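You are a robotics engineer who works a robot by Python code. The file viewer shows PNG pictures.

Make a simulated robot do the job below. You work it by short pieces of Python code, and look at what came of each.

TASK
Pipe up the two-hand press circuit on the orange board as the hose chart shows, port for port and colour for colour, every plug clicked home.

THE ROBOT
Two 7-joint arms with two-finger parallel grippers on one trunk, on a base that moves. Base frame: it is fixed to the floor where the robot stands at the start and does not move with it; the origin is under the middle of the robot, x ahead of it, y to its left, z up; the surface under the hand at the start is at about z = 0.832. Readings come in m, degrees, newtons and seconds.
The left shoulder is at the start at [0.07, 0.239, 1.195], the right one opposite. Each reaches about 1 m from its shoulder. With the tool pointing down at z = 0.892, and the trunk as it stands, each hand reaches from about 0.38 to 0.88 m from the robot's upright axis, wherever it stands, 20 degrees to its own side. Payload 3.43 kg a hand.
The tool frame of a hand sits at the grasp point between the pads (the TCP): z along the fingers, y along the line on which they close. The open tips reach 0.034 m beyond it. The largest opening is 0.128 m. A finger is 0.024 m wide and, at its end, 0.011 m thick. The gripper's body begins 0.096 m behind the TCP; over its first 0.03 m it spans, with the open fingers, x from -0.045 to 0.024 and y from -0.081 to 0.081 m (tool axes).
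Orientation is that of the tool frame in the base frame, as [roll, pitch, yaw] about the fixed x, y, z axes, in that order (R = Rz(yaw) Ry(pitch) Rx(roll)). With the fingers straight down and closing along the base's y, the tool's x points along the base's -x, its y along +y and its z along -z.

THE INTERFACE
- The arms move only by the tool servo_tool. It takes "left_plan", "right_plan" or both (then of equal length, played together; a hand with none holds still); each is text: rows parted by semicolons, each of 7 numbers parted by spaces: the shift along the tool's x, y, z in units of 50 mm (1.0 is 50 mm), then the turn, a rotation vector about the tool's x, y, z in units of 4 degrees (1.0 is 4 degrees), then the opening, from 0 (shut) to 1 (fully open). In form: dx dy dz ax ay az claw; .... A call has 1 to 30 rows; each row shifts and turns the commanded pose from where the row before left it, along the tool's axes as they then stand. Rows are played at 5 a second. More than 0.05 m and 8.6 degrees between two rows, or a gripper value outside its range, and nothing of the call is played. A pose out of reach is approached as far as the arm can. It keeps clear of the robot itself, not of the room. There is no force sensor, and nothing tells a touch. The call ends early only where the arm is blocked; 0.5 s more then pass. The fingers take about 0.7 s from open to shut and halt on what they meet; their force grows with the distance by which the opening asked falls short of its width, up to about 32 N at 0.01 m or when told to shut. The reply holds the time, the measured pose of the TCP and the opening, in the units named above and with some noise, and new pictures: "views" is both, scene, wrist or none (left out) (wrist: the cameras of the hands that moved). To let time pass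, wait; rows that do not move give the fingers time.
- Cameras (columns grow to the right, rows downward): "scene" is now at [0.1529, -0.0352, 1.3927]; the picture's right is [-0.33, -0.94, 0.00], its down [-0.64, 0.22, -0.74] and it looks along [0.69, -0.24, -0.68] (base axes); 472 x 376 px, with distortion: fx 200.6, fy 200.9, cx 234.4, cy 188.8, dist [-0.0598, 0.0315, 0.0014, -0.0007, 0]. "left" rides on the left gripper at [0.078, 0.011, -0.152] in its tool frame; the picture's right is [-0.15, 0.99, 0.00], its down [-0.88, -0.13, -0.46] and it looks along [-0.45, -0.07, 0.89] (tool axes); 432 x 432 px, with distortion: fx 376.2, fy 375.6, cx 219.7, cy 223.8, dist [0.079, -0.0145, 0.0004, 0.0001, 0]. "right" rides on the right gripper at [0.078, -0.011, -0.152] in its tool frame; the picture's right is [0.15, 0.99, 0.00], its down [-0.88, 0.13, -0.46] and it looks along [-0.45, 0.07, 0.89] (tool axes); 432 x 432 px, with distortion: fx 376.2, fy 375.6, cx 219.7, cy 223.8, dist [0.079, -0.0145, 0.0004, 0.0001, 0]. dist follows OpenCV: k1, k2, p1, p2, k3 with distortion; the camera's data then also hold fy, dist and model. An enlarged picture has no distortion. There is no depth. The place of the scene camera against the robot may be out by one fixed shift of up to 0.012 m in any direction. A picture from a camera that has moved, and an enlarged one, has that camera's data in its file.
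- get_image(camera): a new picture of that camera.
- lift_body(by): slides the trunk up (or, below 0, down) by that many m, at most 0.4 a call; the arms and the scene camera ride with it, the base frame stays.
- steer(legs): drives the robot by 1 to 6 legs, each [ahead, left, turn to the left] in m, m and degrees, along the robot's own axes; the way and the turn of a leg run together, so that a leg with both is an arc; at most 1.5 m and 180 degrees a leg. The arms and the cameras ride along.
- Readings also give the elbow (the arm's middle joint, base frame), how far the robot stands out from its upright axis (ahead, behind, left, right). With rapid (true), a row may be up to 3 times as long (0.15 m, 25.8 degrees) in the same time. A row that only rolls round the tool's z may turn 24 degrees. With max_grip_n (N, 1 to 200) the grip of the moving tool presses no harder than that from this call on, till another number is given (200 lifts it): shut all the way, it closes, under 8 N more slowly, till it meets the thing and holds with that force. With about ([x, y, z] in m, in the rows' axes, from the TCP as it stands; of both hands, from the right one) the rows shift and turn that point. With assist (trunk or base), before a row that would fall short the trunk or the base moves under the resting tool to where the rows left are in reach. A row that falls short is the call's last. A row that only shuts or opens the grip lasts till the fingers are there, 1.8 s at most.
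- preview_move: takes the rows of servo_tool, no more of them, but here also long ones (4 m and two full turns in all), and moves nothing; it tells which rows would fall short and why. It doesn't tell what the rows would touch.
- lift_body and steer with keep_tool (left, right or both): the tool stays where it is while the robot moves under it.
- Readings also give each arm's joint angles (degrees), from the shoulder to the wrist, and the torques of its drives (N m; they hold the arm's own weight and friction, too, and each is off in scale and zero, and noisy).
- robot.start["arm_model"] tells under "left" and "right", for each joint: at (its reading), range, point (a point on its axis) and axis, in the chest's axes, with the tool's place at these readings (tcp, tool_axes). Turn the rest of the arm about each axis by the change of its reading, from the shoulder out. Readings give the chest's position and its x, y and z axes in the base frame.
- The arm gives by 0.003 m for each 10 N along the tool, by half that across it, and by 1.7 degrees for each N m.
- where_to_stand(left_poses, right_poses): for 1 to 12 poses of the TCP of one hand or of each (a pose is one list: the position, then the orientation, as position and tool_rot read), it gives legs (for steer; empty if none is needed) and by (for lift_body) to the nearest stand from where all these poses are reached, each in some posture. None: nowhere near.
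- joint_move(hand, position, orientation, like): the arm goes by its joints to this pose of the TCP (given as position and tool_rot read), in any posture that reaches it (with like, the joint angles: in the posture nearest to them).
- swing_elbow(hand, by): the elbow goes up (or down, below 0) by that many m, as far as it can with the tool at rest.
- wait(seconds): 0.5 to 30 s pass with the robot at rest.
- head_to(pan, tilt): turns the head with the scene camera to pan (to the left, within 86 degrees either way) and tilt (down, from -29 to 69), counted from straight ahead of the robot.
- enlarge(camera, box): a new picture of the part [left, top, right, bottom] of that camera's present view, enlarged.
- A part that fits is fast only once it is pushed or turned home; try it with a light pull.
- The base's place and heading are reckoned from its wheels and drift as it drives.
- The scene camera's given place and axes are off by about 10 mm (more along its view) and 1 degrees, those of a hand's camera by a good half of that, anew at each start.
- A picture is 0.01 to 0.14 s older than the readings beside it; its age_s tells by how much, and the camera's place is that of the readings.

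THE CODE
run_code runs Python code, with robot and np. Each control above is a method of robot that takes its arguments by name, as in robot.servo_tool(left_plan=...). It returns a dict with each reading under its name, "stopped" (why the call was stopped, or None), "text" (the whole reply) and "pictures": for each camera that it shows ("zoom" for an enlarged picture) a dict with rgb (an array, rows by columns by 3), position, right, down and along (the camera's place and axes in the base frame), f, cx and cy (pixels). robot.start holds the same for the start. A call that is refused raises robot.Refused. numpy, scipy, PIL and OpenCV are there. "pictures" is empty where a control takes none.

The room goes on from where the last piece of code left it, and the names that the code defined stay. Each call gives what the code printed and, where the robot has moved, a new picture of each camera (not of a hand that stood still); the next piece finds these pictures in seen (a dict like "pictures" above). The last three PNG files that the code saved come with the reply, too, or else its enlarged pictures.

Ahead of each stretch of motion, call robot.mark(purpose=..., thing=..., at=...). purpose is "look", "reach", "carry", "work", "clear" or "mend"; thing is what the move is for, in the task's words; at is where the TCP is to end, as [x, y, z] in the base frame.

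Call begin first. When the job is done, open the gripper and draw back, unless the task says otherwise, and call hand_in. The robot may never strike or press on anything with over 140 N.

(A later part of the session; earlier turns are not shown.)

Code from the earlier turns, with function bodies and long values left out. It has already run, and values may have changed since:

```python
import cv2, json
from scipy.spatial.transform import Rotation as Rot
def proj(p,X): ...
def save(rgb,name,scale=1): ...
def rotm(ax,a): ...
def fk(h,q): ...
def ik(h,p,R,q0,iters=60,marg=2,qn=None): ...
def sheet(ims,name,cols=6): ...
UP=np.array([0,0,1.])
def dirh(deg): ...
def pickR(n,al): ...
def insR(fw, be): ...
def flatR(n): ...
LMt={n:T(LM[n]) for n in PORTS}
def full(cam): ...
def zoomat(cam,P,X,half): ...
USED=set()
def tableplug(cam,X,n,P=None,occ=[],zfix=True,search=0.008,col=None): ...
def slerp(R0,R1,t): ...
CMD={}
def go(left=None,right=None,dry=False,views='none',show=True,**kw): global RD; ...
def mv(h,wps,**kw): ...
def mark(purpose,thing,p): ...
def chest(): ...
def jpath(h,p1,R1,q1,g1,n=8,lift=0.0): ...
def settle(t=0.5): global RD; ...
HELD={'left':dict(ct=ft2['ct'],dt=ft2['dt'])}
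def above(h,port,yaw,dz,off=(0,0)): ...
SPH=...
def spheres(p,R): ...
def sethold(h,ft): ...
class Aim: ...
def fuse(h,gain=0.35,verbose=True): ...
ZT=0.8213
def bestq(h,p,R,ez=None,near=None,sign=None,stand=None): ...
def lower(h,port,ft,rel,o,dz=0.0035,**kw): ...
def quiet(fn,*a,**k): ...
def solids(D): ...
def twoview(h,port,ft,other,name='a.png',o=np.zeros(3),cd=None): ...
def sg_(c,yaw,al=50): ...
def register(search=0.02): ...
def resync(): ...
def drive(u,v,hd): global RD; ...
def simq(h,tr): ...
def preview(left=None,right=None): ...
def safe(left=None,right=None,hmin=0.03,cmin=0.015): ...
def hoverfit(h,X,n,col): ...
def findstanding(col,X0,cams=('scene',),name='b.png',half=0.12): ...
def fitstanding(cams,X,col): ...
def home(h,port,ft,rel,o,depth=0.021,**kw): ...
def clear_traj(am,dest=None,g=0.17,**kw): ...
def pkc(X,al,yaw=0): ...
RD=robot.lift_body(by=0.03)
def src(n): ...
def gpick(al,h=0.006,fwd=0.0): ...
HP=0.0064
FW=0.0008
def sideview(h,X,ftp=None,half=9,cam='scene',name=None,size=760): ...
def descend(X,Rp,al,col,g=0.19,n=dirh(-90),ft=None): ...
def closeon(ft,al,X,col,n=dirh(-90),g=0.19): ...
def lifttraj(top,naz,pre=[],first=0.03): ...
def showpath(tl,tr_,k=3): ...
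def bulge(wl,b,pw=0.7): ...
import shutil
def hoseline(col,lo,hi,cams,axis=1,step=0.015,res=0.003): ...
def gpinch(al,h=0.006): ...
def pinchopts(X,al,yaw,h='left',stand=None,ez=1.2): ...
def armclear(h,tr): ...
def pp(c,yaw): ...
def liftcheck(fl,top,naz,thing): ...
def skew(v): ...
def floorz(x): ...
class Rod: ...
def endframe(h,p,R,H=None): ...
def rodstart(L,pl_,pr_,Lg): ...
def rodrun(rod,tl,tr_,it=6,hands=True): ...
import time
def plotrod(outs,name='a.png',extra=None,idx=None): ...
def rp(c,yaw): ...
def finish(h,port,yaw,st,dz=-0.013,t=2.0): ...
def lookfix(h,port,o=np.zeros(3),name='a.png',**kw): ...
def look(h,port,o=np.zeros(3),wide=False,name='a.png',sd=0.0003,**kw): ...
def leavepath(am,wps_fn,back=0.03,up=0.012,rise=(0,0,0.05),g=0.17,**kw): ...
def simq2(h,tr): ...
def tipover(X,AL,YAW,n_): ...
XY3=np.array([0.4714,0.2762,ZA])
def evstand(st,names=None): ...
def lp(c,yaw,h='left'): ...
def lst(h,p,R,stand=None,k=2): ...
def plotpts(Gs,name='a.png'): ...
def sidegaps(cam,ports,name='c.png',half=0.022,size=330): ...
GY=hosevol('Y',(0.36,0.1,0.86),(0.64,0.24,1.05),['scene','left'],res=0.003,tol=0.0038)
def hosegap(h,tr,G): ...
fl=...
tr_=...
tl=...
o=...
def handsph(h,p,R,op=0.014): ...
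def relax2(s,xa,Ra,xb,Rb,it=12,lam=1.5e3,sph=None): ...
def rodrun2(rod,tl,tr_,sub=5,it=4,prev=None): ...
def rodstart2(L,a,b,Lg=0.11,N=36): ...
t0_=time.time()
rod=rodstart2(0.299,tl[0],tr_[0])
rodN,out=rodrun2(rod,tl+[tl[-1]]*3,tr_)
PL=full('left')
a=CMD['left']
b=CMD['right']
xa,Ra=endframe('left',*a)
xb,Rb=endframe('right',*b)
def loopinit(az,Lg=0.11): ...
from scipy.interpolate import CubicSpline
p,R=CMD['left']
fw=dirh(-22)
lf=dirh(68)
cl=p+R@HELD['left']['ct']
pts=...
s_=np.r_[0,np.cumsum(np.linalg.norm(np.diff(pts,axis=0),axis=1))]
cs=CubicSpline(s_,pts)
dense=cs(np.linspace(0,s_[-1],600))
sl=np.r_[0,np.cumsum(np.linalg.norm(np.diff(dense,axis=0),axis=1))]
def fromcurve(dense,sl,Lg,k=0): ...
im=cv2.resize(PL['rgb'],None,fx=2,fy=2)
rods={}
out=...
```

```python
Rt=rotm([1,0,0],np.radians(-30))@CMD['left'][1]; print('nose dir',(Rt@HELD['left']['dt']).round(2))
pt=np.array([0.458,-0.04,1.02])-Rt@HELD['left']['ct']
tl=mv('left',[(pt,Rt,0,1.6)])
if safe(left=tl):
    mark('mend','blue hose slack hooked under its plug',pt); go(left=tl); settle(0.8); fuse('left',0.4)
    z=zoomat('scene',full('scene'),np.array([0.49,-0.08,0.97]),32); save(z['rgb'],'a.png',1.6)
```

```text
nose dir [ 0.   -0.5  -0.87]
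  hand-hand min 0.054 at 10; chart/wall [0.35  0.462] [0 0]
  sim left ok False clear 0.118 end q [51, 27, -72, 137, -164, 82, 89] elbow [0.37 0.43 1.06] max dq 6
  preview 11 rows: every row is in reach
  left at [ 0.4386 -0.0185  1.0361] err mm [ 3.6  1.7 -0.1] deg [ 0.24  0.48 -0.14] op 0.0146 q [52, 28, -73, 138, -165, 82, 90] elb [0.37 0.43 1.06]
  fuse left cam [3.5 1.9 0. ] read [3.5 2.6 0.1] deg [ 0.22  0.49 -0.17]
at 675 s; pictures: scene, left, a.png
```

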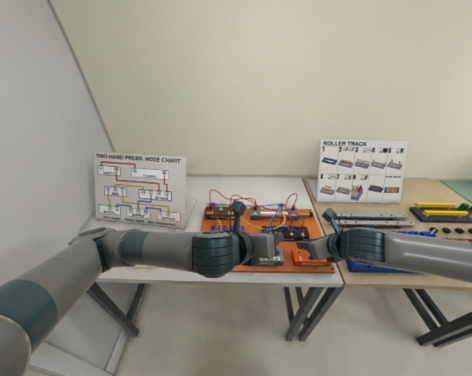

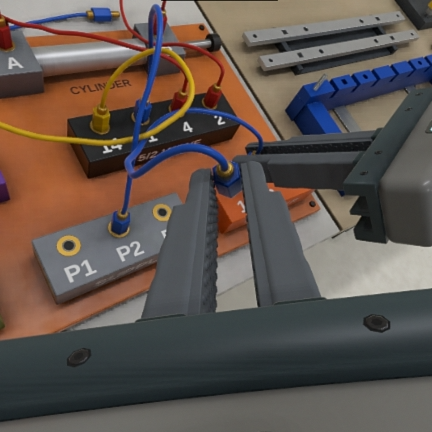

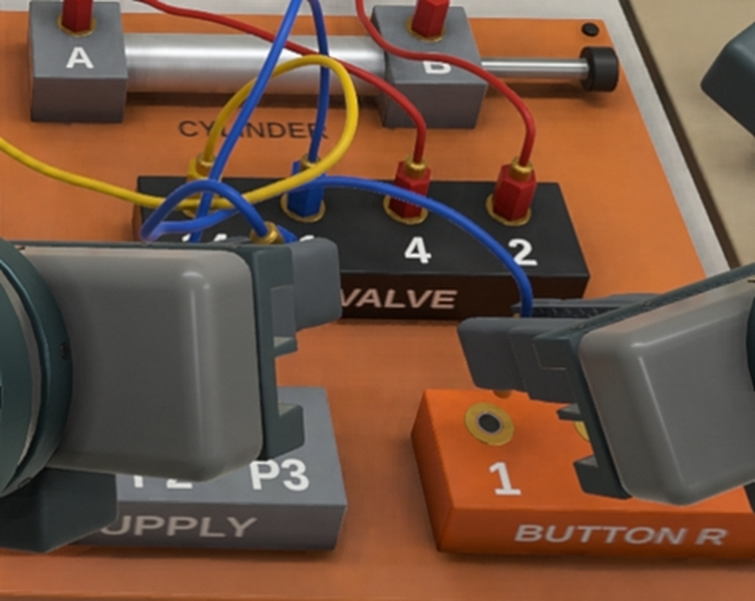

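```python
ft,rel,o=look('right','R1',o,name=None)
sethold('right',ft); am=Aim('right',ft,rel)
tl=mv('left',[lp([0.475,-0.025,1.0],-22)+(1.4,)],smooth=0.4)
tr_=mv('right',[am.at(0.012)+(0,0.6),am.at(0.0035)+(0,0.8)],v=0.05,w=15,smooth=0.4)
if safe(tl,tr_):
    mark('carry','plug to right button port 1',am.at(0.0035)[0]); go(left=tl,right=tr_); settle(); fuse('left',0.4)
    ft,rel,o=look('right','R1',o)
```

```text
free/fixed score 0.58 0.53, free alpha 49.9
   right c [-2.8 -0.2 28.5] alpha 49.9 side -0.7 roll 0.4 score 0.58 op 0.0129
   rings [('P3', 1.0, 0.97), ('R1', 0.32, 0.9)] res [-0.4  0.   1.3 -0. ] sd [0.18 0.21 0.63]
   board [-0.9  0.5 -0.8] NOSE rel port mm [-1.32  0.45 21.41] axis tilt [-1.3  0.5]
  hand-hand min 0.056 at 0; chart/wall [0.383 0.459] [0 8]
  sim left ok False clear 0.135 end q [66, 17, -82, 128, -148, 103, 84] elbow [0.43 0.35 1.13] max dq 4
  sim right ok True clear 0.175 end q [71, 47, -100, 120, -151, 53, 63] elbow [ 0.21 -0.5   1.19] max dq 1
  preview 9 rows: every row is in reach
  left at [ 0.4527 -0.018   1.0247] err mm [ 0.6 -2.1  0.8] deg [-0.8   0.63 -0.31] op 0.0146 q [69, 18, -84, 130, -147, 102, 86] elb [0.43 0.35 1.15]
  right at [ 0.4962 -0.1483  0.9167] err mm [-0.1  2.3  1.2] deg [-0.22 -0.09 -0.05] op 0.0129 q [71, 47, -100, 122, -151, 55, 64] elb [ 0.21 -0.5   1.19]
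  fuse left cam [ 0.7 -2.3  0.9] read [ 0.5 -1.7  1.6] deg [-0.85  0.65 -0.32]
   right c [-2.7 -0.3 28.6] alpha 49.6 side -0.9 roll 3.8 score 0.61 op 0.0129
   rings [('P3', 1.0, 0.99), ('R1', 0.32, 0.91)] res [-0.3 -0.1  0.7  0.1] sd [0.18 0.21 0.6 ]
   board [0.1 1.3 0.3] NOSE rel port mm [0.17 0.84 3.22] axis tilt [-0.1 -0.2]
at 678 s; pictures: scene, right, left, a.png
```

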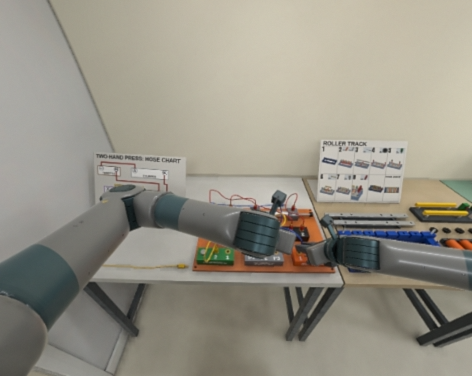

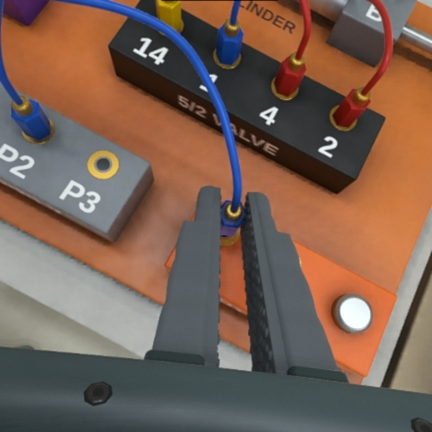

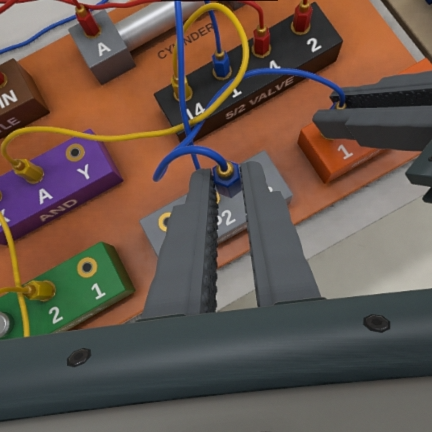

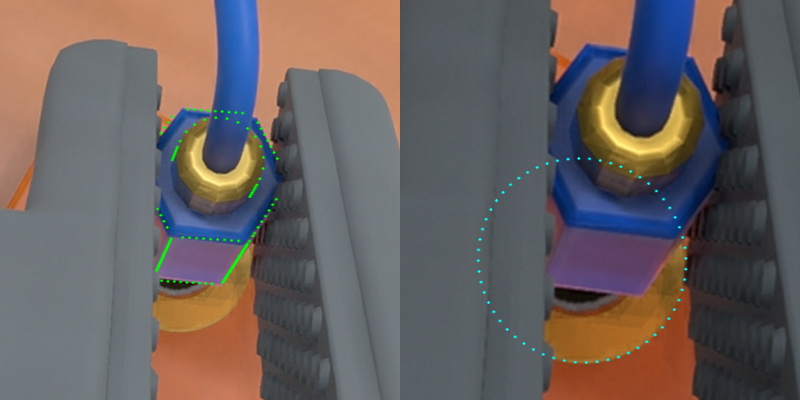

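```python
am,o,ok=home('right','R1',ft,rel,o)
shutil.copy('a.png','b.png')
zl=zoomat('left',full('left'),LMt['R1']+UP*0.012,40); p,R=CMD['left']; z2=zoomat('left',full('left'),p+R@HELD['left']['ct']+[0.02,0,0],100)
sheet([cv2.resize(zl['rgb'],(600,600)),cv2.resize(z2['rgb'],(600,600))],'a.png',2)
```

```text
free/fixed score 0.63 0.52, free alpha 50.4
   right c [-2.8 -0.  28.6] alpha 50.4 side -0.1 roll 0.8 score 0.63 op 0.0129
   rings [('P3', 1.0, 0.99), ('R1', 0.22, 0.96)] res [-0.3  0.   1.  -0. ] sd [0.2  0.24 0.6 ]
   board [-0.7  0.2  0.2] NOSE rel port mm [  0.42   0.19 -13.75] axis tilt [ 1.2 -0.2]
   depth if on the port axis -12.7 mm (view 16 deg)
   right c [-2.8 -0.1 28.6] alpha 50.4 side -0.1 roll 0.6 score 0.63 op 0.0129
   rings [('P3', 1.0, 0.99), ('R1', 0.22, 0.96)] res [-0.1  0.   0.3 -0. ] sd [0.19 0.24 0.6 ]
   board [-0.7  0.1 -0.1] NOSE rel port mm [  0.51   0.18 -13.83] axis tilt [ 0.8 -0.4]
   depth if on the port axis -12.3 mm (view 16 deg)
   rose mm [ 0.4 -0.1]
PRESSED
at 683 s; pictures: scene, right, b.png, a.png
```

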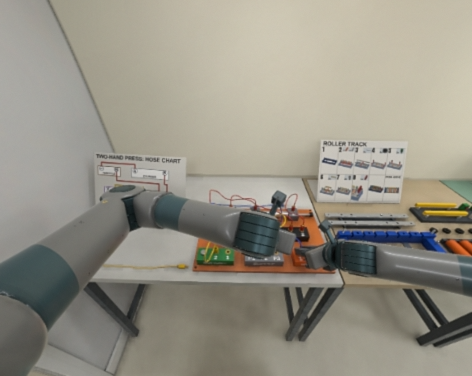

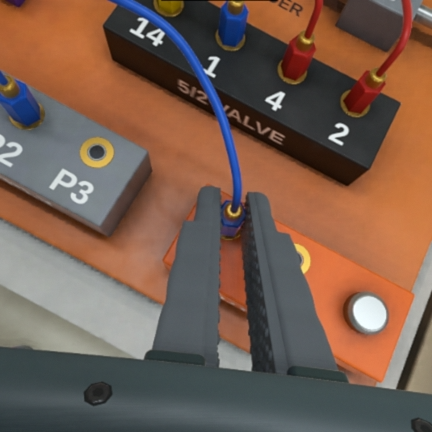

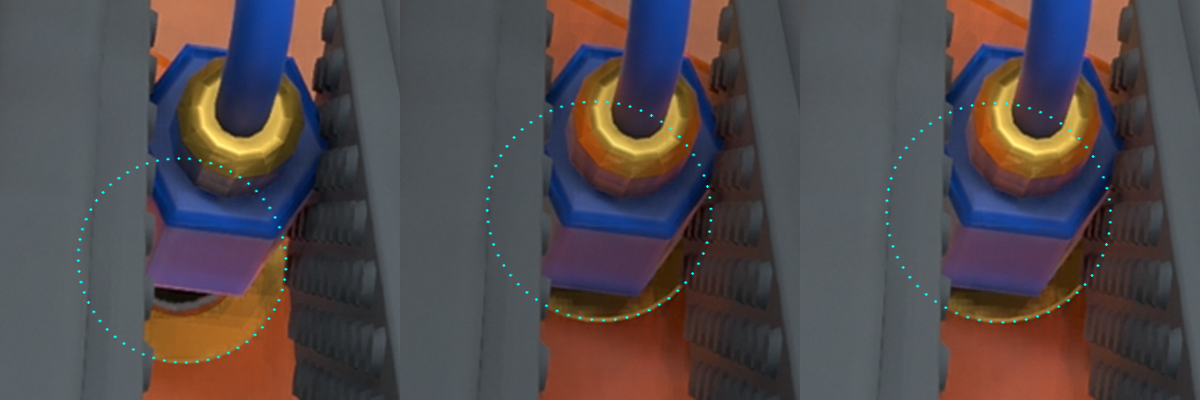

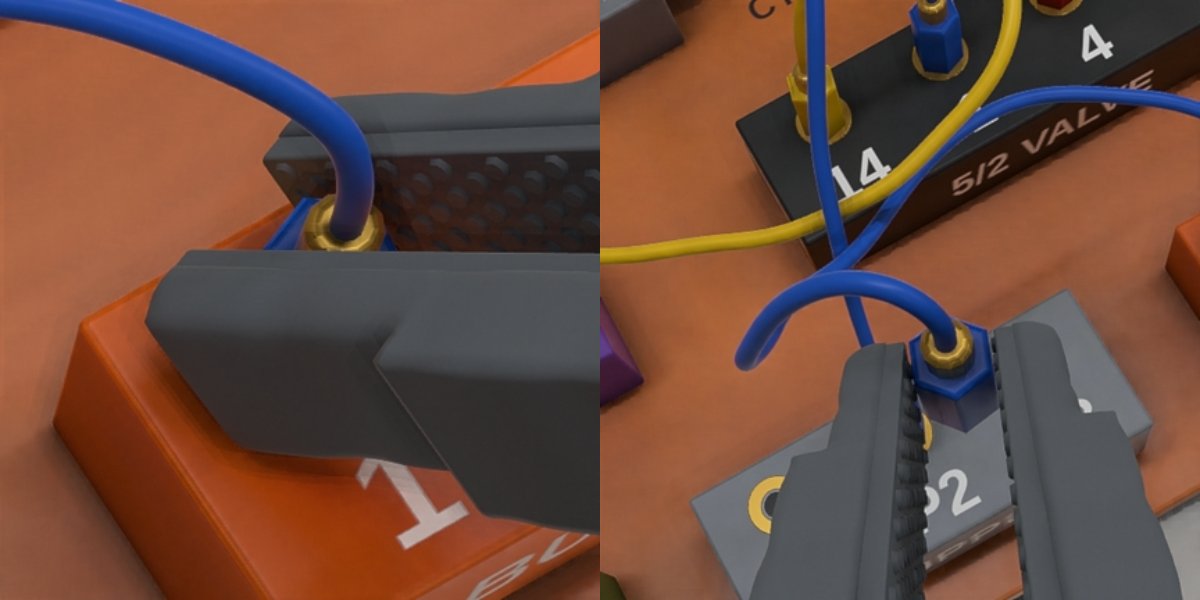

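```python
OBST=np.zeros((0,4))
def relax2(s,xa,Ra,xb,Rb,it=12,lam=1.5e3,sph=None):
    N=s.N; l=s.l; tri_=np.tril(np.ones((N,N))); ke=1e7; kc=5e5; Dm=np.zeros((N+1,N)); Dm[np.arange(N),np.arange(N)]=1; Dm[np.arange(1,N+1),np.arange(N)]=-1; D3=np.kron(Dm,np.eye(3)); wj=np.ones(N+1); wj[0]=wj[-1]=2
    if sph is not None: sph=np.r_[sph,OBST]
    for _ in range(it):
        Rs=np.r_[[Ra],s.R,[Rb]]; Th=Rot.from_matrix(Rs[1:]@Rs[:-1].transpose(0,2,1)).as_rotvec(); tm=Rs[1:,:,2]+Rs[:-1,:,2]; tm/=np.linalg.norm(tm,axis=1)[:,None]
        tw=(Th*tm).sum(1); M=(Th+(s.gam-1)*tw[:,None]*tm)/l*wj[:,None]; s.tw=np.degrees(tw.sum())
        Kj=(np.eye(3)+(s.gam-1)*tm[:,:,None]*tm[:,None,:])*(wj/l)[:,None,None]; Kb=D3.T@(Kj@D3.reshape(N+1,3,3*N)).reshape(3*N+3,3*N)
        x=s.pos(xa)[1:]; f=np.zeros((N,3)); f[:,2]-=s.w*l; K=np.tile(np.eye(3)*lam*l/0.02,(N,1,1))
        pen=np.clip(floorz(x)-x[:,2],0,0.004); f[:,2]+=5e4*pen; K[:,2,2]+=5e4*(pen>0)
        if sph is not None:
            d=x[:,None]-sph[None,:,:3]; r=np.linalg.norm(d,axis=2); pn=sph[:,3]-r; j=pn.argmax(1); ii=np.arange(N); pj=np.clip(pn[ii,j],0,0.004); pj[:2]=0; pj[-3:]=0; nn=d[ii,j]/r[ii,j][:,None]
            f+=kc*pj[:,None]*nn; K+=kc*(pj>0)[:,None,None]*nn[:,:,None]*nn[:,None,:]
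        f[-1]+=ke*(xb-x[-1]); K[-1]+=ke*np.eye(3); t=s.R[:,:,2]; F=np.cumsum(f[::-1],0)[::-1]
        tau=(M[1:]-M[:-1]+l*np.cross(t,F)).ravel(); B=np.array([-l*skew(v) for v in t]); J=(tri_[:,None,:,None]*B.transpose(1,0,2)[None]).reshape(N,3,3*N)
        H=Kb+J.reshape(3*N,3*N).T@(K@J).reshape(3*N,3*N)+np.kron(np.diag(l*np.clip((F*t).sum(1),0,None)+2.0),np.eye(3)); d=np.linalg.solve(H,tau)
        d=d.reshape(N,3)*min(1,0.002/max(np.linalg.norm(J@d,axis=1).max(),1e-9),0.1/abs(d).max()); s.R=Rot.from_rotvec(d).as_matrix()@s.R
    return s.pos(xa)
def chain(pts,r,step=0.003):
    pts=np.array(pts); s_=np.r_[0,np.cumsum(np.linalg.norm(np.diff(pts,axis=0),axis=1))]; x=CubicSpline(s_,pts)(np.arange(0,s_[-1],step)); return np.c_[x,np.full(len(x),r)]
OBST=np.r_[chain([[0.511,-0.017,0.87],[0.511,-0.017,0.90],[0.513,-0.02,0.93],[0.522,-0.025,0.97],[0.545,-0.04,1.01],[0.58,-0.06,1.02]],0.0065)]
a=CMD['left']; b=CMD['right']; xa,Ra=endframe('left',*a); xb,Rb=endframe('right',*b); cl=a[0]+a[1]@HELD['left']['ct']
pts=np.array([xa,xa+UP*0.014+lf*0.004+fw*0.002,xa+UP*0.02+lf*0.025+fw*0.008,xa+UP*0.0+lf*0.045+fw*0.0,cl+UP*-0.012+lf*0.035+fw*0.004,cl+UP*-0.025+lf*0.01+fw*0.022,[0.51,-0.07,0.975],[0.515,-0.11,0.955],xb+UP*0.028+[0,0.01,0],xb])
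s_=np.r_[0,np.cumsum(np.linalg.norm(np.diff(pts,axis=0),axis=1))]; dense=CubicSpline(s_,pts)(np.linspace(0,s_[-1],600)); sl=np.r_[0,np.cumsum(np.linalg.norm(np.diff(dense,axis=0),axis=1))]; print(sl[-1])
PL=full('left'); PR=full('right'); im=cv2.resize(PL['rgb'],None,fx=2,fy=2); im2=cv2.resize(PR['rgb'],None,fx=2,fy=2); rods={}
for (k,gam,Lg),c in zip(((0,0.75,0.11),(0,5,0.11),(-1,0.75,0.11),(-1,5,0.11),(0,20,0.09)),((0,255,0),(255,0,0),(255,255,255),(0,255,255),(255,0,255))):
    r,phi=fromcurve(dense,sl,Lg,k); r.gam=gam; r,out=rodrun2(r,[a]*14,[b]); rods[k,gam]=r; print(k,gam,round(phi),round(r.tw),((out[-1][[3,6,9,12,15,18]]-cl)@np.c_[fw,lf,UP]*1000).round().tolist())
    cv2.polylines(im,[(proj(PL,out[-1])*2).astype(np.int32)],False,c,1)
for q in proj(PL,OBST[::3,:3])*2: cv2.circle(im,(int(q[0]),int(q[1])),2,(0,0,0),-1)
save(im,'b.png')
```

```text
0.30112889527112363
0 0.75 98 -149 [[5.0, -2.0, 42.0], [20.0, -9.0, 60.0], [40.0, -20.0, 69.0], [60.0, -34.0, 66.0], [77.0, -48.0, 54.0], [87.0, -60.0, 35.0]]
0 5 98 -60 [[5.0, 3.0, 41.0], [22.0, 11.0, 57.0], [45.0, 18.0, 58.0], [66.0, 18.0, 44.0], [77.0, 10.0, 24.0], [81.0, -4.0, 4.0]]
-1 0.75 -262 -88 [[-8.0, 8.0, 38.0], [-29.0, 20.0, 38.0], [-44.0, 17.0, 19.0], [-44.0, 3.0, -1.0], [-34.0, -13.0, -17.0], [-19.0, -29.0, -29.0]]
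-1 5 -262 -56 [[-9.0, 10.0, 37.0], [-30.0, 20.0, 36.0], [-46.0, 11.0, 21.0], [-46.0, -8.0, 5.0], [-36.0, -26.0, -8.0], [-21.0, -42.0, -20.0]]
0 20 98 -9 [[6.0, 7.0, 40.0], [22.0, 23.0, 50.0], [41.0, 36.0, 42.0], [56.0, 38.0, 22.0], [64.0, 30.0, 0.0], [67.0, 14.0, -18.0]]
at 683 s; pictures: b.png
```

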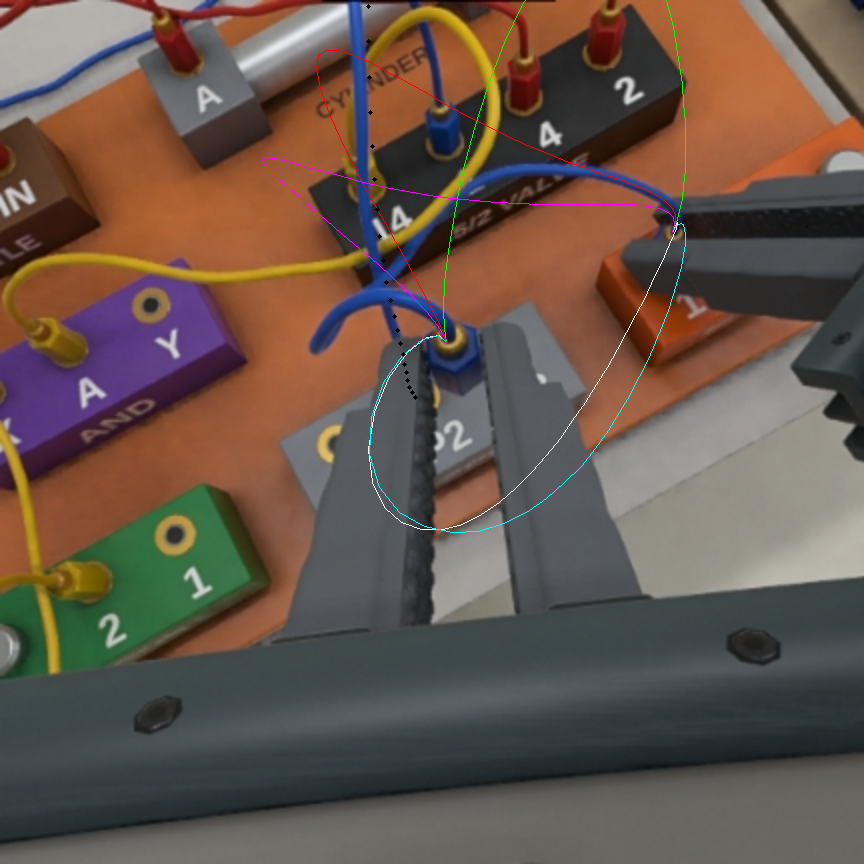

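```python
am.rose=(0.0001,0.0)
Rw=insR(dirh(50),38); pw=np.array([0.50,-0.245,1.0])
tr_=clear_traj(am,[(np.array([0.465,-0.19,0.96]),insR(dirh(34),39),0.18),(pw,Rw,0.22)],back=0.035,g=0.16)
YL=-18; pl,Rl=above('left','P3',YL,0.022)
tl=[CMD['left']+(0.0,)]*8+mv('left',[lp([0.485,-0.09,0.975],-28)+(1.0,),lp([0.515,-0.085,0.945],-24)+(0.7,),(pl,Rl,0,0.9)],smooth=0.4)
if safe(tl,tr_):
    mark('clear','blue plug in right button port 1',pw); go(left=tl,right=tr_); USED.add('R1'); settle(); fuse('right',0.5); fuse('left',0.5)
    ft,rel,o=look('left','P3')
```

```text
hand-hand min 0.074 at 0; chart/wall [0.375 0.458] [22  0]
  sim left ok True clear 0.160 end q [63, 13, -90, 113, -156, 93, 86] elbow [0.42 0.32 1.1 ] max dq 2
  sim right ok True clear 0.158 end q [97, 58, -118, 110, -85, 31, -13] elbow [ 0.16 -0.54  1.31] max dq 21
  preview 23 rows: every row is in reach
  left at [ 0.4871 -0.0543  0.9367] err mm [-0.5 -1.1  1.1] deg [-0.25  0.34 -0.17] op 0.0146 q [64, 14, -91, 115, -155, 93, 88] elb [0.42 0.33 1.11]
  right at [ 0.4997 -0.2454  1.0037] err mm [-0.3 -0.4  3.7] deg [ 0.11 -0.14 -0.09] op 0.0277 q [97, 59, -117, 111, -88, 32, -11] elb [ 0.16 -0.55  1.31]
  fuse right cam [-0.3 -0.4  3.7] read [ 1.5 -0.8  1.9] deg [ 0.11 -0.14 -0.09]
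  fuse left cam [-0.2 -0.7  1. ] read [-0.1  0.6  1.5] deg [-0.26  0.34 -0.1 ]
   left c [ 4.  -0.1 34.3] alpha 51.1 side 0.3 roll 30.8 score 0.64 op 0.0146
   rings [('P1', 1.0, 0.99), ('P3', 0.58, 0.8), ('R2', 1.0, 0.99)] res [-1.7  0.2  0.7 -0.7  0.6  0.1] sd [0.12 0.08 0.17]
   board [ 0.8 -0.9 -0.5] NOSE rel port mm [-0.9  -0.2  23.39] axis tilt [ 0.2 -0.5]
at 689 s; pictures: scene, right, left, a.png
```

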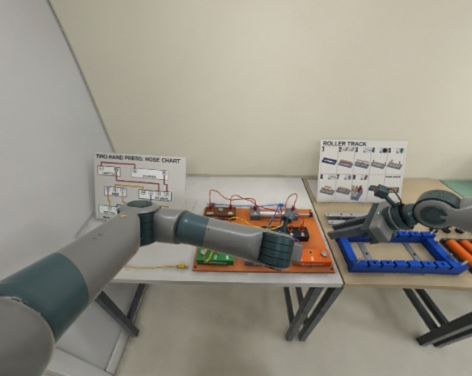

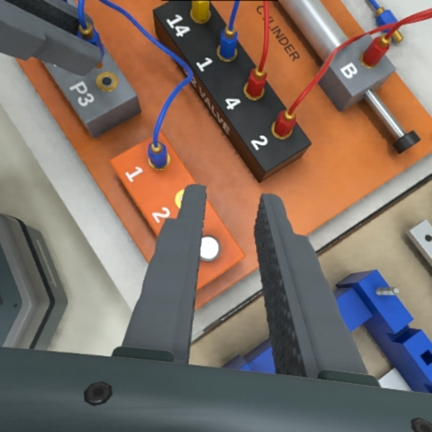

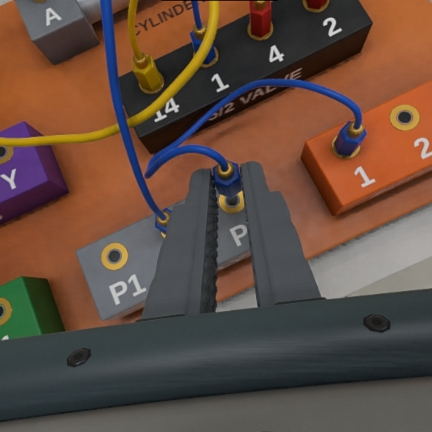

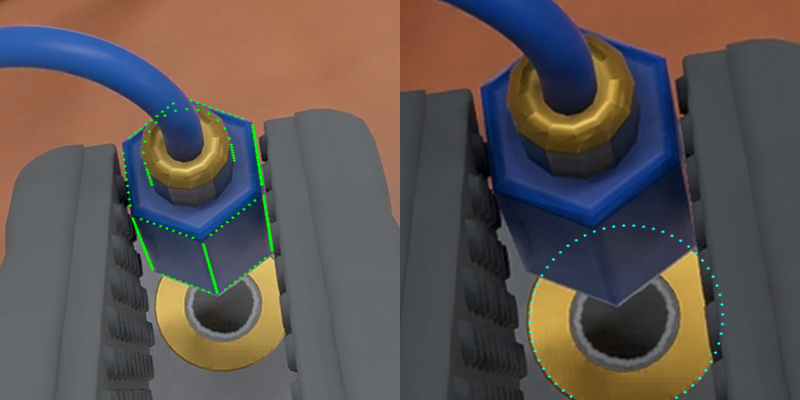

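```python
ft,rel,o=lower('left','P3',ft,rel,o,name='b.png')
r_=twoview('left','P3',ft,'right',o=o) if False else None
zr=zoomat('right',full('right'),LMt['P3']+UP*0.015,45); save(zr['rgb'],'a.png',1.3)
```

```text
free/fixed score 0.61 0.57, free alpha 50.1
   left c [ 3.8 -0.1 34.2] alpha 50.1 side 0.3 roll 30.6 score 0.61 op 0.0146
   rings [('P1', 1.0, 0.99), ('P3', 0.49, 0.65), ('R2', 1.0, 0.87)] res [ 0.7  0.1 -0.1 -0.4 -0.6  0.1] sd [0.1  0.07 0.16]
   board [ 0.  -0.1 -0.6] NOSE rel port mm [-0.27 -0.31  3.45] axis tilt [-0.8 -0.2]
at 690 s; pictures: scene, left, b.png, a.png
```

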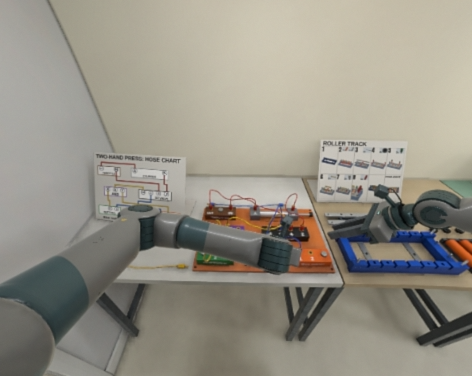

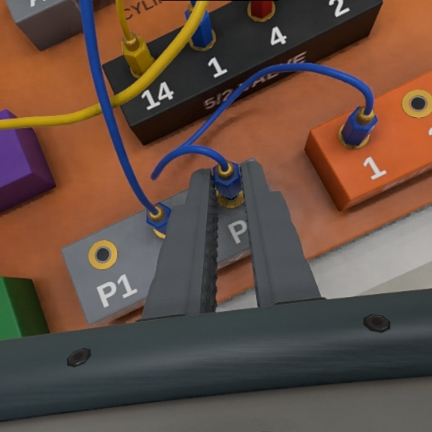

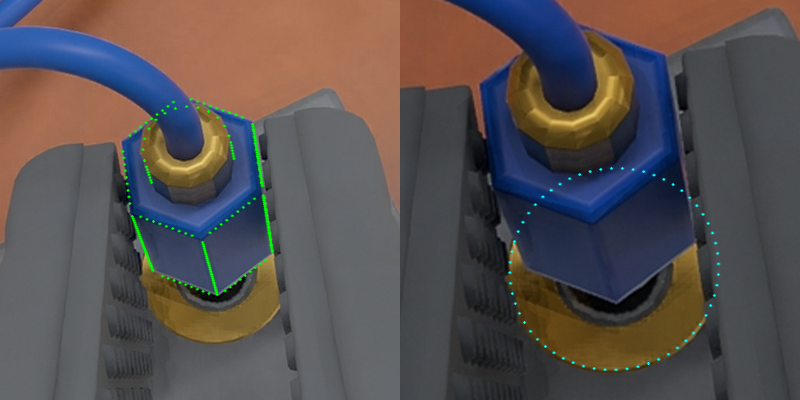

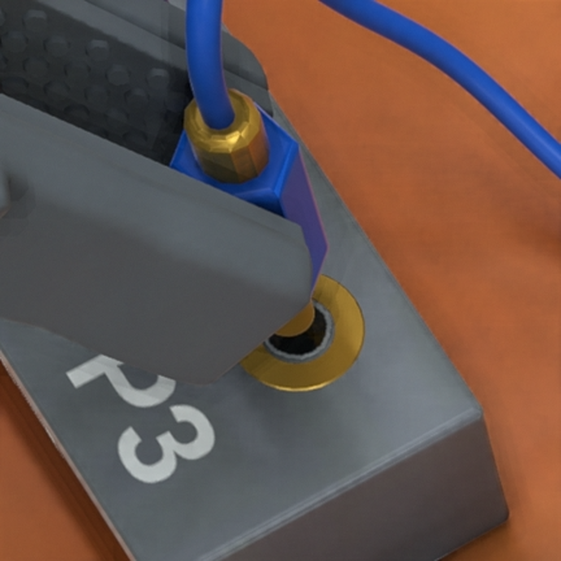

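```python
am,o,ok=home('left','P3',ft,rel,o)
shutil.copy('a.png','b.png')
ft=quiet(lookfix,'left','P3',o,name=None)[0]
try: r_=twoview('left','P3',ft,'right',o=o)
except Exception as e: print(e)
```

```text
left c [ 3.9 -0.1 34.2] alpha 49.8 side 0.3 roll 29.7 score 0.68 op 0.0146
   rings [('P1', 1.0, 0.99), ('P3', 0.37, 0.67)] res [ 0.1 -0.  -0.3  0. ] sd [0.2  0.18 0.54]
   board [ 0.7  0.4 -0.4] NOSE rel port mm [  0.13  -0.14 -13.31] axis tilt [-0.4  0.2]
   depth if on the port axis -12.7 mm (view 19 deg)
   left c [ 4.  -0.1 34.2] alpha 50.0 side 0.3 roll 29.8 score 0.69 op 0.0146
   rings [('P1', 1.0, 0.99), ('P3', 0.36, 0.73)] res [ 0.2  0.  -0.3 -0.1] sd [0.19 0.18 0.55]
   board [ 1.3  0.2 -1.1] NOSE rel port mm [  0.08  -0.02 -13.31] axis tilt [-1.2  0.4]
   depth if on the port axis -12.7 mm (view 18 deg)
   rose mm [0.1 0. ]
PRESSED
unsupported operand type(s) for *: 'NoneType' and 'int'
at 695 s; pictures: scene, left, a.png, b.png
```

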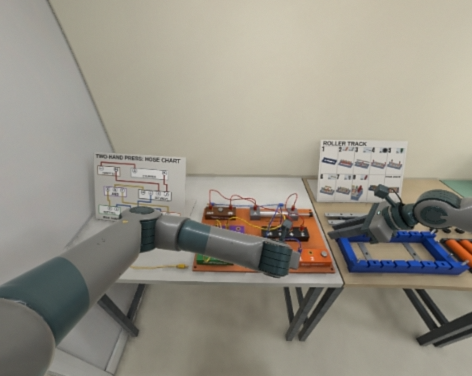

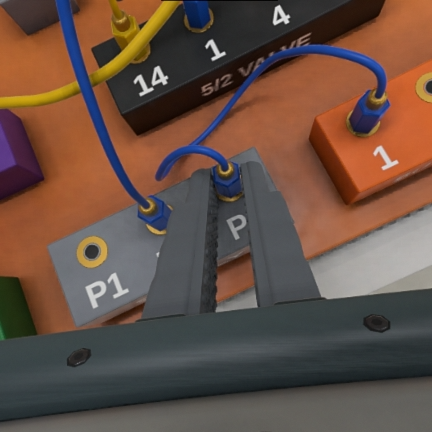

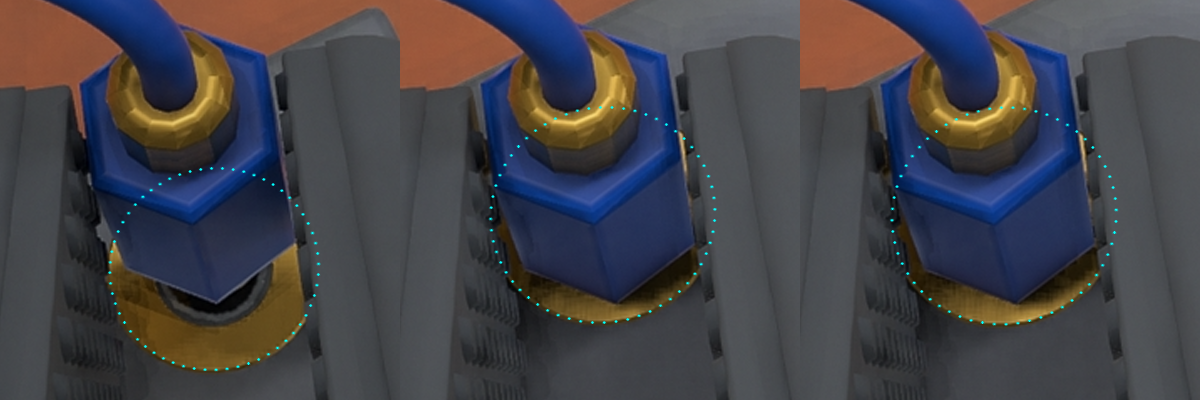

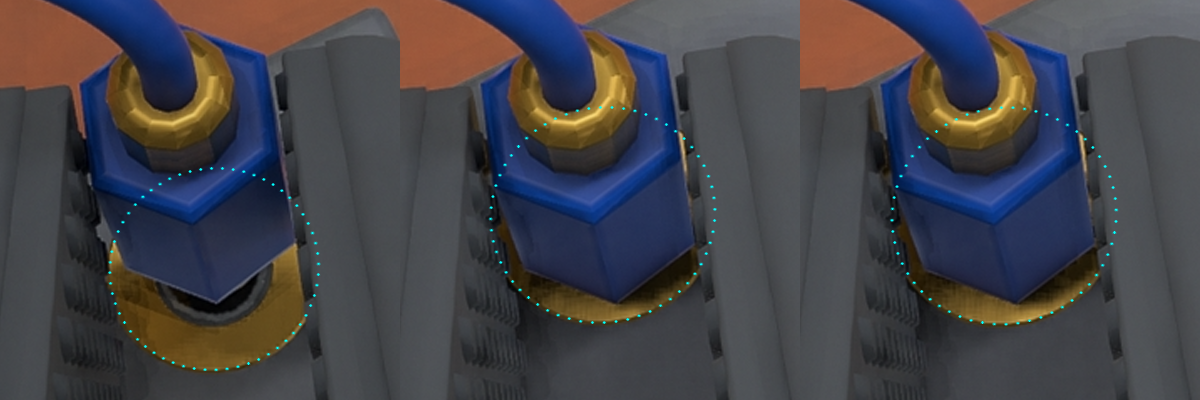

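```python
X=XY3.copy(); n_=dirh(-90); AL=50; YAW=0
Rp=pickR(dirh(-90+YAW),AL); pg=X-Rp@gpick(AL,HP,FW); ph=pg-n_*0.008+UP*0.033
ql=bestq('left',ph,Rp,ez=1.1); print(ql.round())
def fn():
    wl=jpath('left',ph+[-0.003,0.005,0.075],Rp,ql,0.22,lift=0.085); return wl+[(ph,Rp,0.22,0.7)]
tl=leavepath(am,fn,back=0.04,rise=(0,0,0.05),g=0.16,smooth=0.5,w=42,v=0.18)
print(len(tl),np.array([t[0]+t[1][:,2]*0.03 for t in tl[::3]]).round(2).tolist()); hosegap('left',tl,GY); hosegap('left',tl[:14],OBST[:,:3])
if safe(left=tl,cmin=0.02):
    mark('reach','third yellow hose plug',pg); go(left=tl); USED.add('P3'); settle(); fuse('left',0.5)
    f2=tableplug('scene',X,n_,col='Y'); print('scene',f2['c'],f2['score'],np.degrees(np.arctan2(f2['R'][1,2],f2['R'][0,2])))
    if f2['score']>0.5 and np.linalg.norm(f2['c']-X)<0.01: X=f2['c']
    ft=hoverfit('left',X,n_,'Y'); save(ft['im'],'b.png'); sideview('left',X,dict(c=X,R=flatR(n_)),name='a.png',size=500)
```

```text
[ 19.  61. -35. 101. -73.  59. 109.]
29 [[0.51, -0.06, 0.88], [0.5, -0.06, 0.88], [0.47, -0.05, 0.9], [0.46, -0.01, 0.96], [0.45, 0.05, 1.0], [0.45, 0.11, 1.01], [0.45, 0.17, 1.01], [0.46, 0.24, 0.98], [0.47, 0.29, 0.92], [0.47, 0.29, 0.87]]
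  hose gap [0.1  0.1  0.1  0.1  0.1  0.1  0.11 0.12 0.13 0.12 0.11 0.09 0.08 0.07 0.06 0.05 0.04 0.03 0.03 0.03 0.03 0.05 0.07 0.08 0.09 0.09 0.09 0.09 0.09]
  hose gap [0.02 0.02 0.02 0.02 0.02 0.03 0.03 0.04 0.04 0.05 0.06 0.07 0.09 0.11]
  hand-hand min 0.137 at 0; chart/wall [0.158 0.516] [28  0]
  sim left ok True clear 0.020 end q [16, 58, -29, 101, -76, 63, 110] elbow [0.18 0.65 1.07] max dq 8
  preview 29 rows: every row is in reach
  NOT MOVED
at 695 s; pictures: scene
```

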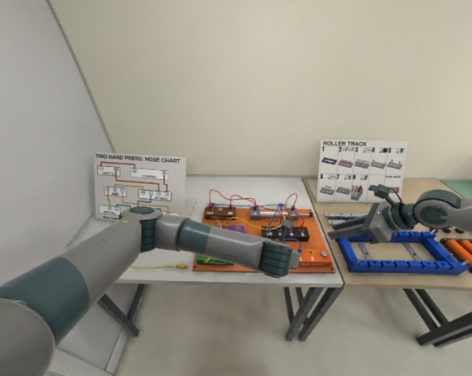

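```python
P=full('scene'); im=cv2.resize(P['rgb'],None,fx=2.5,fy=2.5,interpolation=cv2.INTER_CUBIC)
for vv,c in ((0.76,(255,0,0)),(0.82,(0,200,0)),(0.88,(0,0,255))):
    for zz in (0.0,ZT):
        for q in proj(P,np.array([[u,vv,zz] for u in np.arange(0.2,1.06,0.05)]))*2.5: cv2.circle(im,(int(q[0]),int(q[1])),2,c,-1)
    for q in proj(P,np.array([[1.04,vv,zz] for zz in np.arange(0.85,2.0,0.05)]))*2.5: cv2.circle(im,(int(q[0]),int(q[1])),2,c,-1)
save(im,'a.png'); print(P['position'])
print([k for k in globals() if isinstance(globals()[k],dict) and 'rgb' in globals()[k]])
```

```text
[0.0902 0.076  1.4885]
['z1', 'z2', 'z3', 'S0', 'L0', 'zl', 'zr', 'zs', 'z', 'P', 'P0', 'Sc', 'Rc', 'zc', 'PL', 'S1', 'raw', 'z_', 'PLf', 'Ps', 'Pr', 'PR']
at 695 s; pictures: a.png
```

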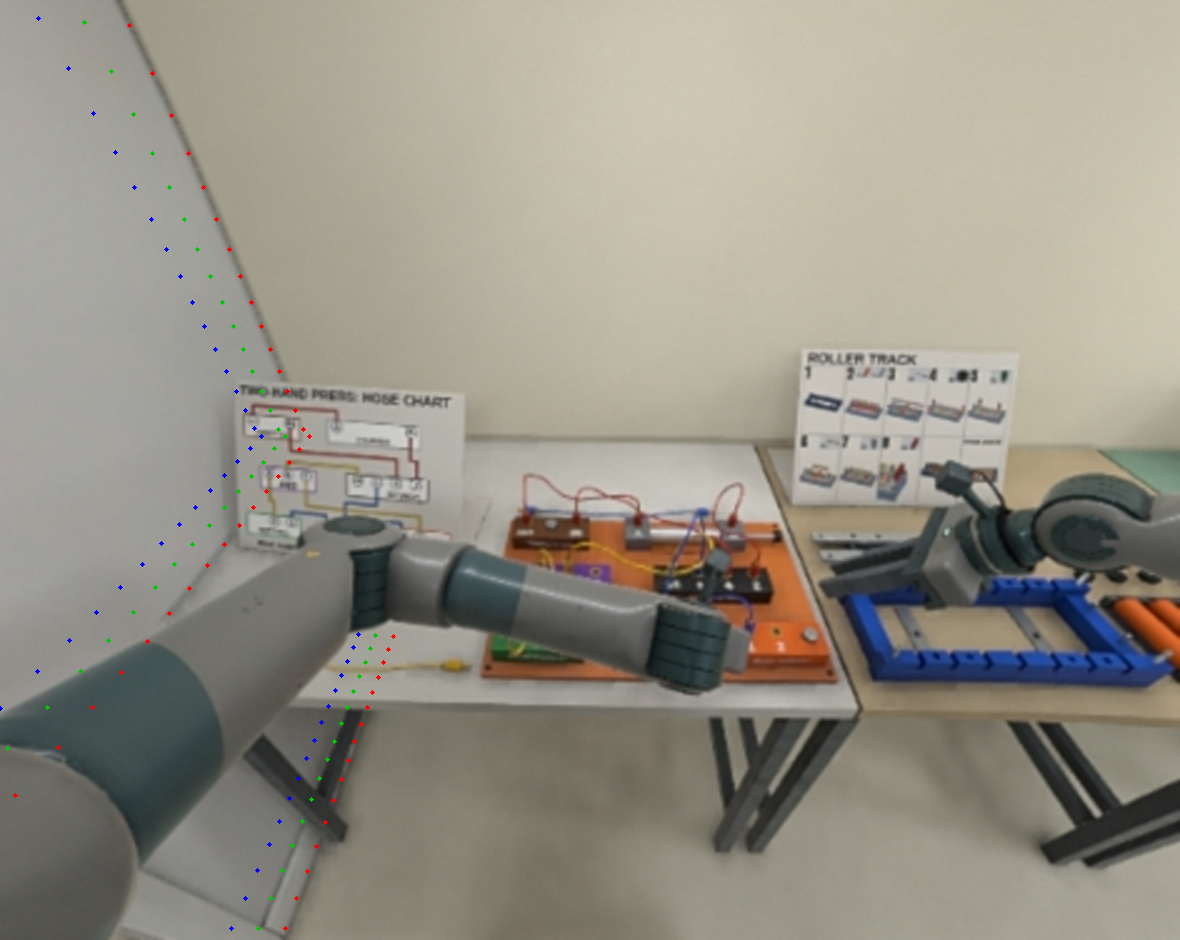

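```python
def elbows(h,tr,q0=None,k=3,show=True):
    C,c=chest(); q=np.array(RD[h+'_joint angles']) if q0 is None else q0; E=[]; oks=[]
    for p,R,g in tr:
        q,ok=ik(h,(p-c)@C,C.T@R,q,marg=0.5); E.append(fk(h,q)[2][3]@C.T+c); oks.append(ok)
    E=np.array(E)
    if show: print('  ok',all(oks),'elbow v max %.3f'%E[:,1].max(),E[::k].round(2).tolist(),'end q',q.round().astype(int).tolist())
    return q
for YAW,AL in ((0,50),(-5,50),(-5,47)):
    Rp=pickR(dirh(-90+YAW),AL); pg=X-Rp@gpick(AL,HP,FW); ph=pg-n_*0.008+UP*0.033; ql=bestq('left',ph,Rp,ez=1.1)
    tl=leavepath(am,lambda:bulge(jpath('left',ph+[0,-0.005,0.065],Rp,ql,0.22,lift=0.085),[0.01,0,0])+[(ph,Rp,0.22,0.7)],back=0.04,rise=(0,0,0.05),g=0.16,smooth=0.5,w=42,v=0.18); elbows('left',tl[15:] if False else tl,k=4)
save(fl['ims'][0],'a.png')
```

```text
ok True elbow v max 0.660 [[0.41, 0.32, 1.1], [0.41, 0.33, 1.09], [0.42, 0.34, 1.12], [0.41, 0.42, 1.13], [0.37, 0.51, 1.12], [0.28, 0.61, 1.1], [0.18, 0.66, 1.1], [0.18, 0.65, 1.08]] end q [16, 58, -30, 101, -76, 62, 110]
  ok True elbow v max 0.652 [[0.41, 0.32, 1.1], [0.41, 0.33, 1.09], [0.42, 0.34, 1.12], [0.41, 0.41, 1.13], [0.37, 0.5, 1.12], [0.29, 0.6, 1.1], [0.2, 0.65, 1.09], [0.19, 0.64, 1.07]] end q [19, 57, -31, 98, -74, 68, 106]
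  ok True elbow v max 0.651 [[0.41, 0.32, 1.1], [0.41, 0.33, 1.09], [0.42, 0.34, 1.12], [0.41, 0.41, 1.13], [0.37, 0.5, 1.12], [0.29, 0.6, 1.1], [0.2, 0.65, 1.09], [0.19, 0.64, 1.07]] end q [20, 57, -31, 100, -78, 68, 109]
at 695 s; pictures: a.png
```

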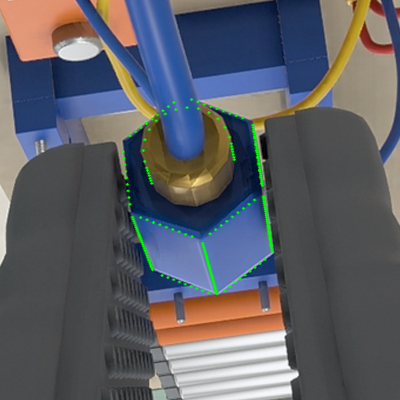

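```python
YAW,AL=-5,50
Rp=pickR(dirh(-90+YAW),AL); pg=X-Rp@gpick(AL,HP,FW); ph=pg-n_*0.008+UP*0.033; ql=bestq('left',ph,Rp,ez=1.1)
tl=leavepath(am,lambda:bulge(jpath('left',ph+[0,-0.005,0.065],Rp,ql,0.22,lift=0.09),[0.01,0,0])+[(ph,Rp,0.22,0.7)],back=0.04,rise=(0,0,0.05),g=0.16,smooth=0.5,w=42,v=0.18); hosegap('left',tl,GY)
if safe(left=tl,cmin=0.022):
    mark('reach','third yellow hose plug',pg); go(left=tl); USED.add('P3'); settle(); fuse('left',0.5)
    f2=tableplug('scene',X,n_,col='Y'); print('scene',f2['c'],f2['score'],np.degrees(np.arctan2(f2['R'][1,2],f2['R'][0,2])))
    if f2['score']>0.5 and np.linalg.norm(f2['c']-X)<0.01: X=f2['c']
    ft=hoverfit('left',X,n_,'Y'); save(ft['im'],'b.png'); sideview('left',X,dict(c=X,R=flatR(n_)),name='a.png',size=500)
```

```text
hose gap [0.1  0.1  0.1  0.1  0.1  0.1  0.11 0.12 0.13 0.12 0.11 0.09 0.08 0.07 0.06 0.05 0.04 0.03 0.02 0.02 0.03 0.05 0.06 0.07 0.08 0.08 0.09 0.09 0.09]
  hand-hand min 0.137 at 0; chart/wall [0.149 0.516] [28  0]
  sim left ok True clear 0.034 end q [19, 57, -31, 98, -75, 68, 106] elbow [0.19 0.64 1.07] max dq 8
  preview 29 rows: every row is in reach
  left at [0.4728 0.3083 0.8832] err mm [-0.6  0.5 -2.2] deg [-0.25 -0.03 -0.27] op 0.0279 q [30, 64, -51, 98, -64, 58, 100] elb [0.21 0.66 1.13]
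  fuse left cam [ 0.3 -0.3 -2.5] read [ 1.  1. -2.] deg [-0.27  0.12 -0.32]
scene [0.4707 0.2762 0.8278] 0.49389318897056556 -89.46429946519291
  plug [0.4703 0.2764 0.8278] vs known [-1.1  0.2  0. ] n az -89.5 in tool c [23.  -0.6 60.6] alpha 50.0 side 5.6 roll 29.2 score 0.70
at 702 s; pictures: scene, left, b.png, a.png
```

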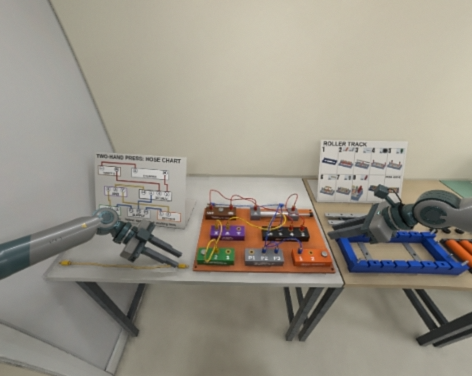

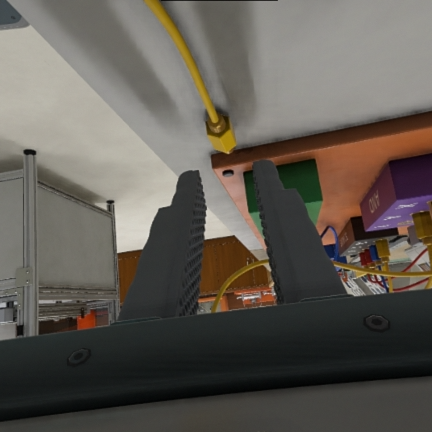

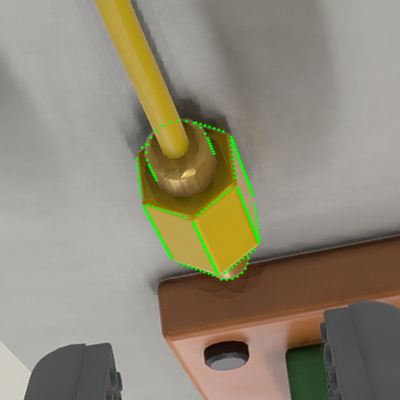

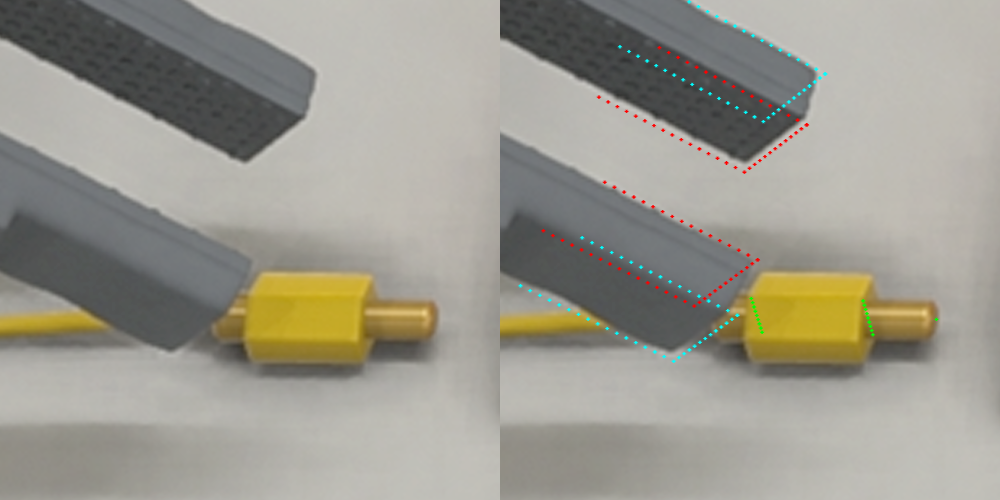

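```python
X=f2['c'].copy()
ft=descend(X,Rp,AL,'Y',g=0.19,n=n_,ft=ft)
sidegaps('left',['V14','V1','V4','V2','P3','R1','P2','IN'])
```

```text
fuse left cam [ 0.4 -1.7 -1.5] read [-0.3 -0.1 -1.2] deg [-0.32  0.15  0.3 ]
  plug [0.4708 0.2765 0.8273] vs known [ 0.1  0.2 -0.5] n az -89.6 in tool c [ 4.4  0.4 34.1] alpha 50.5 side 5.3 roll 29.9 score 0.64
  wanted [ 3.6  0.  34. ]
at 704 s; pictures: scene, left, b.png, a.png, c.png
```

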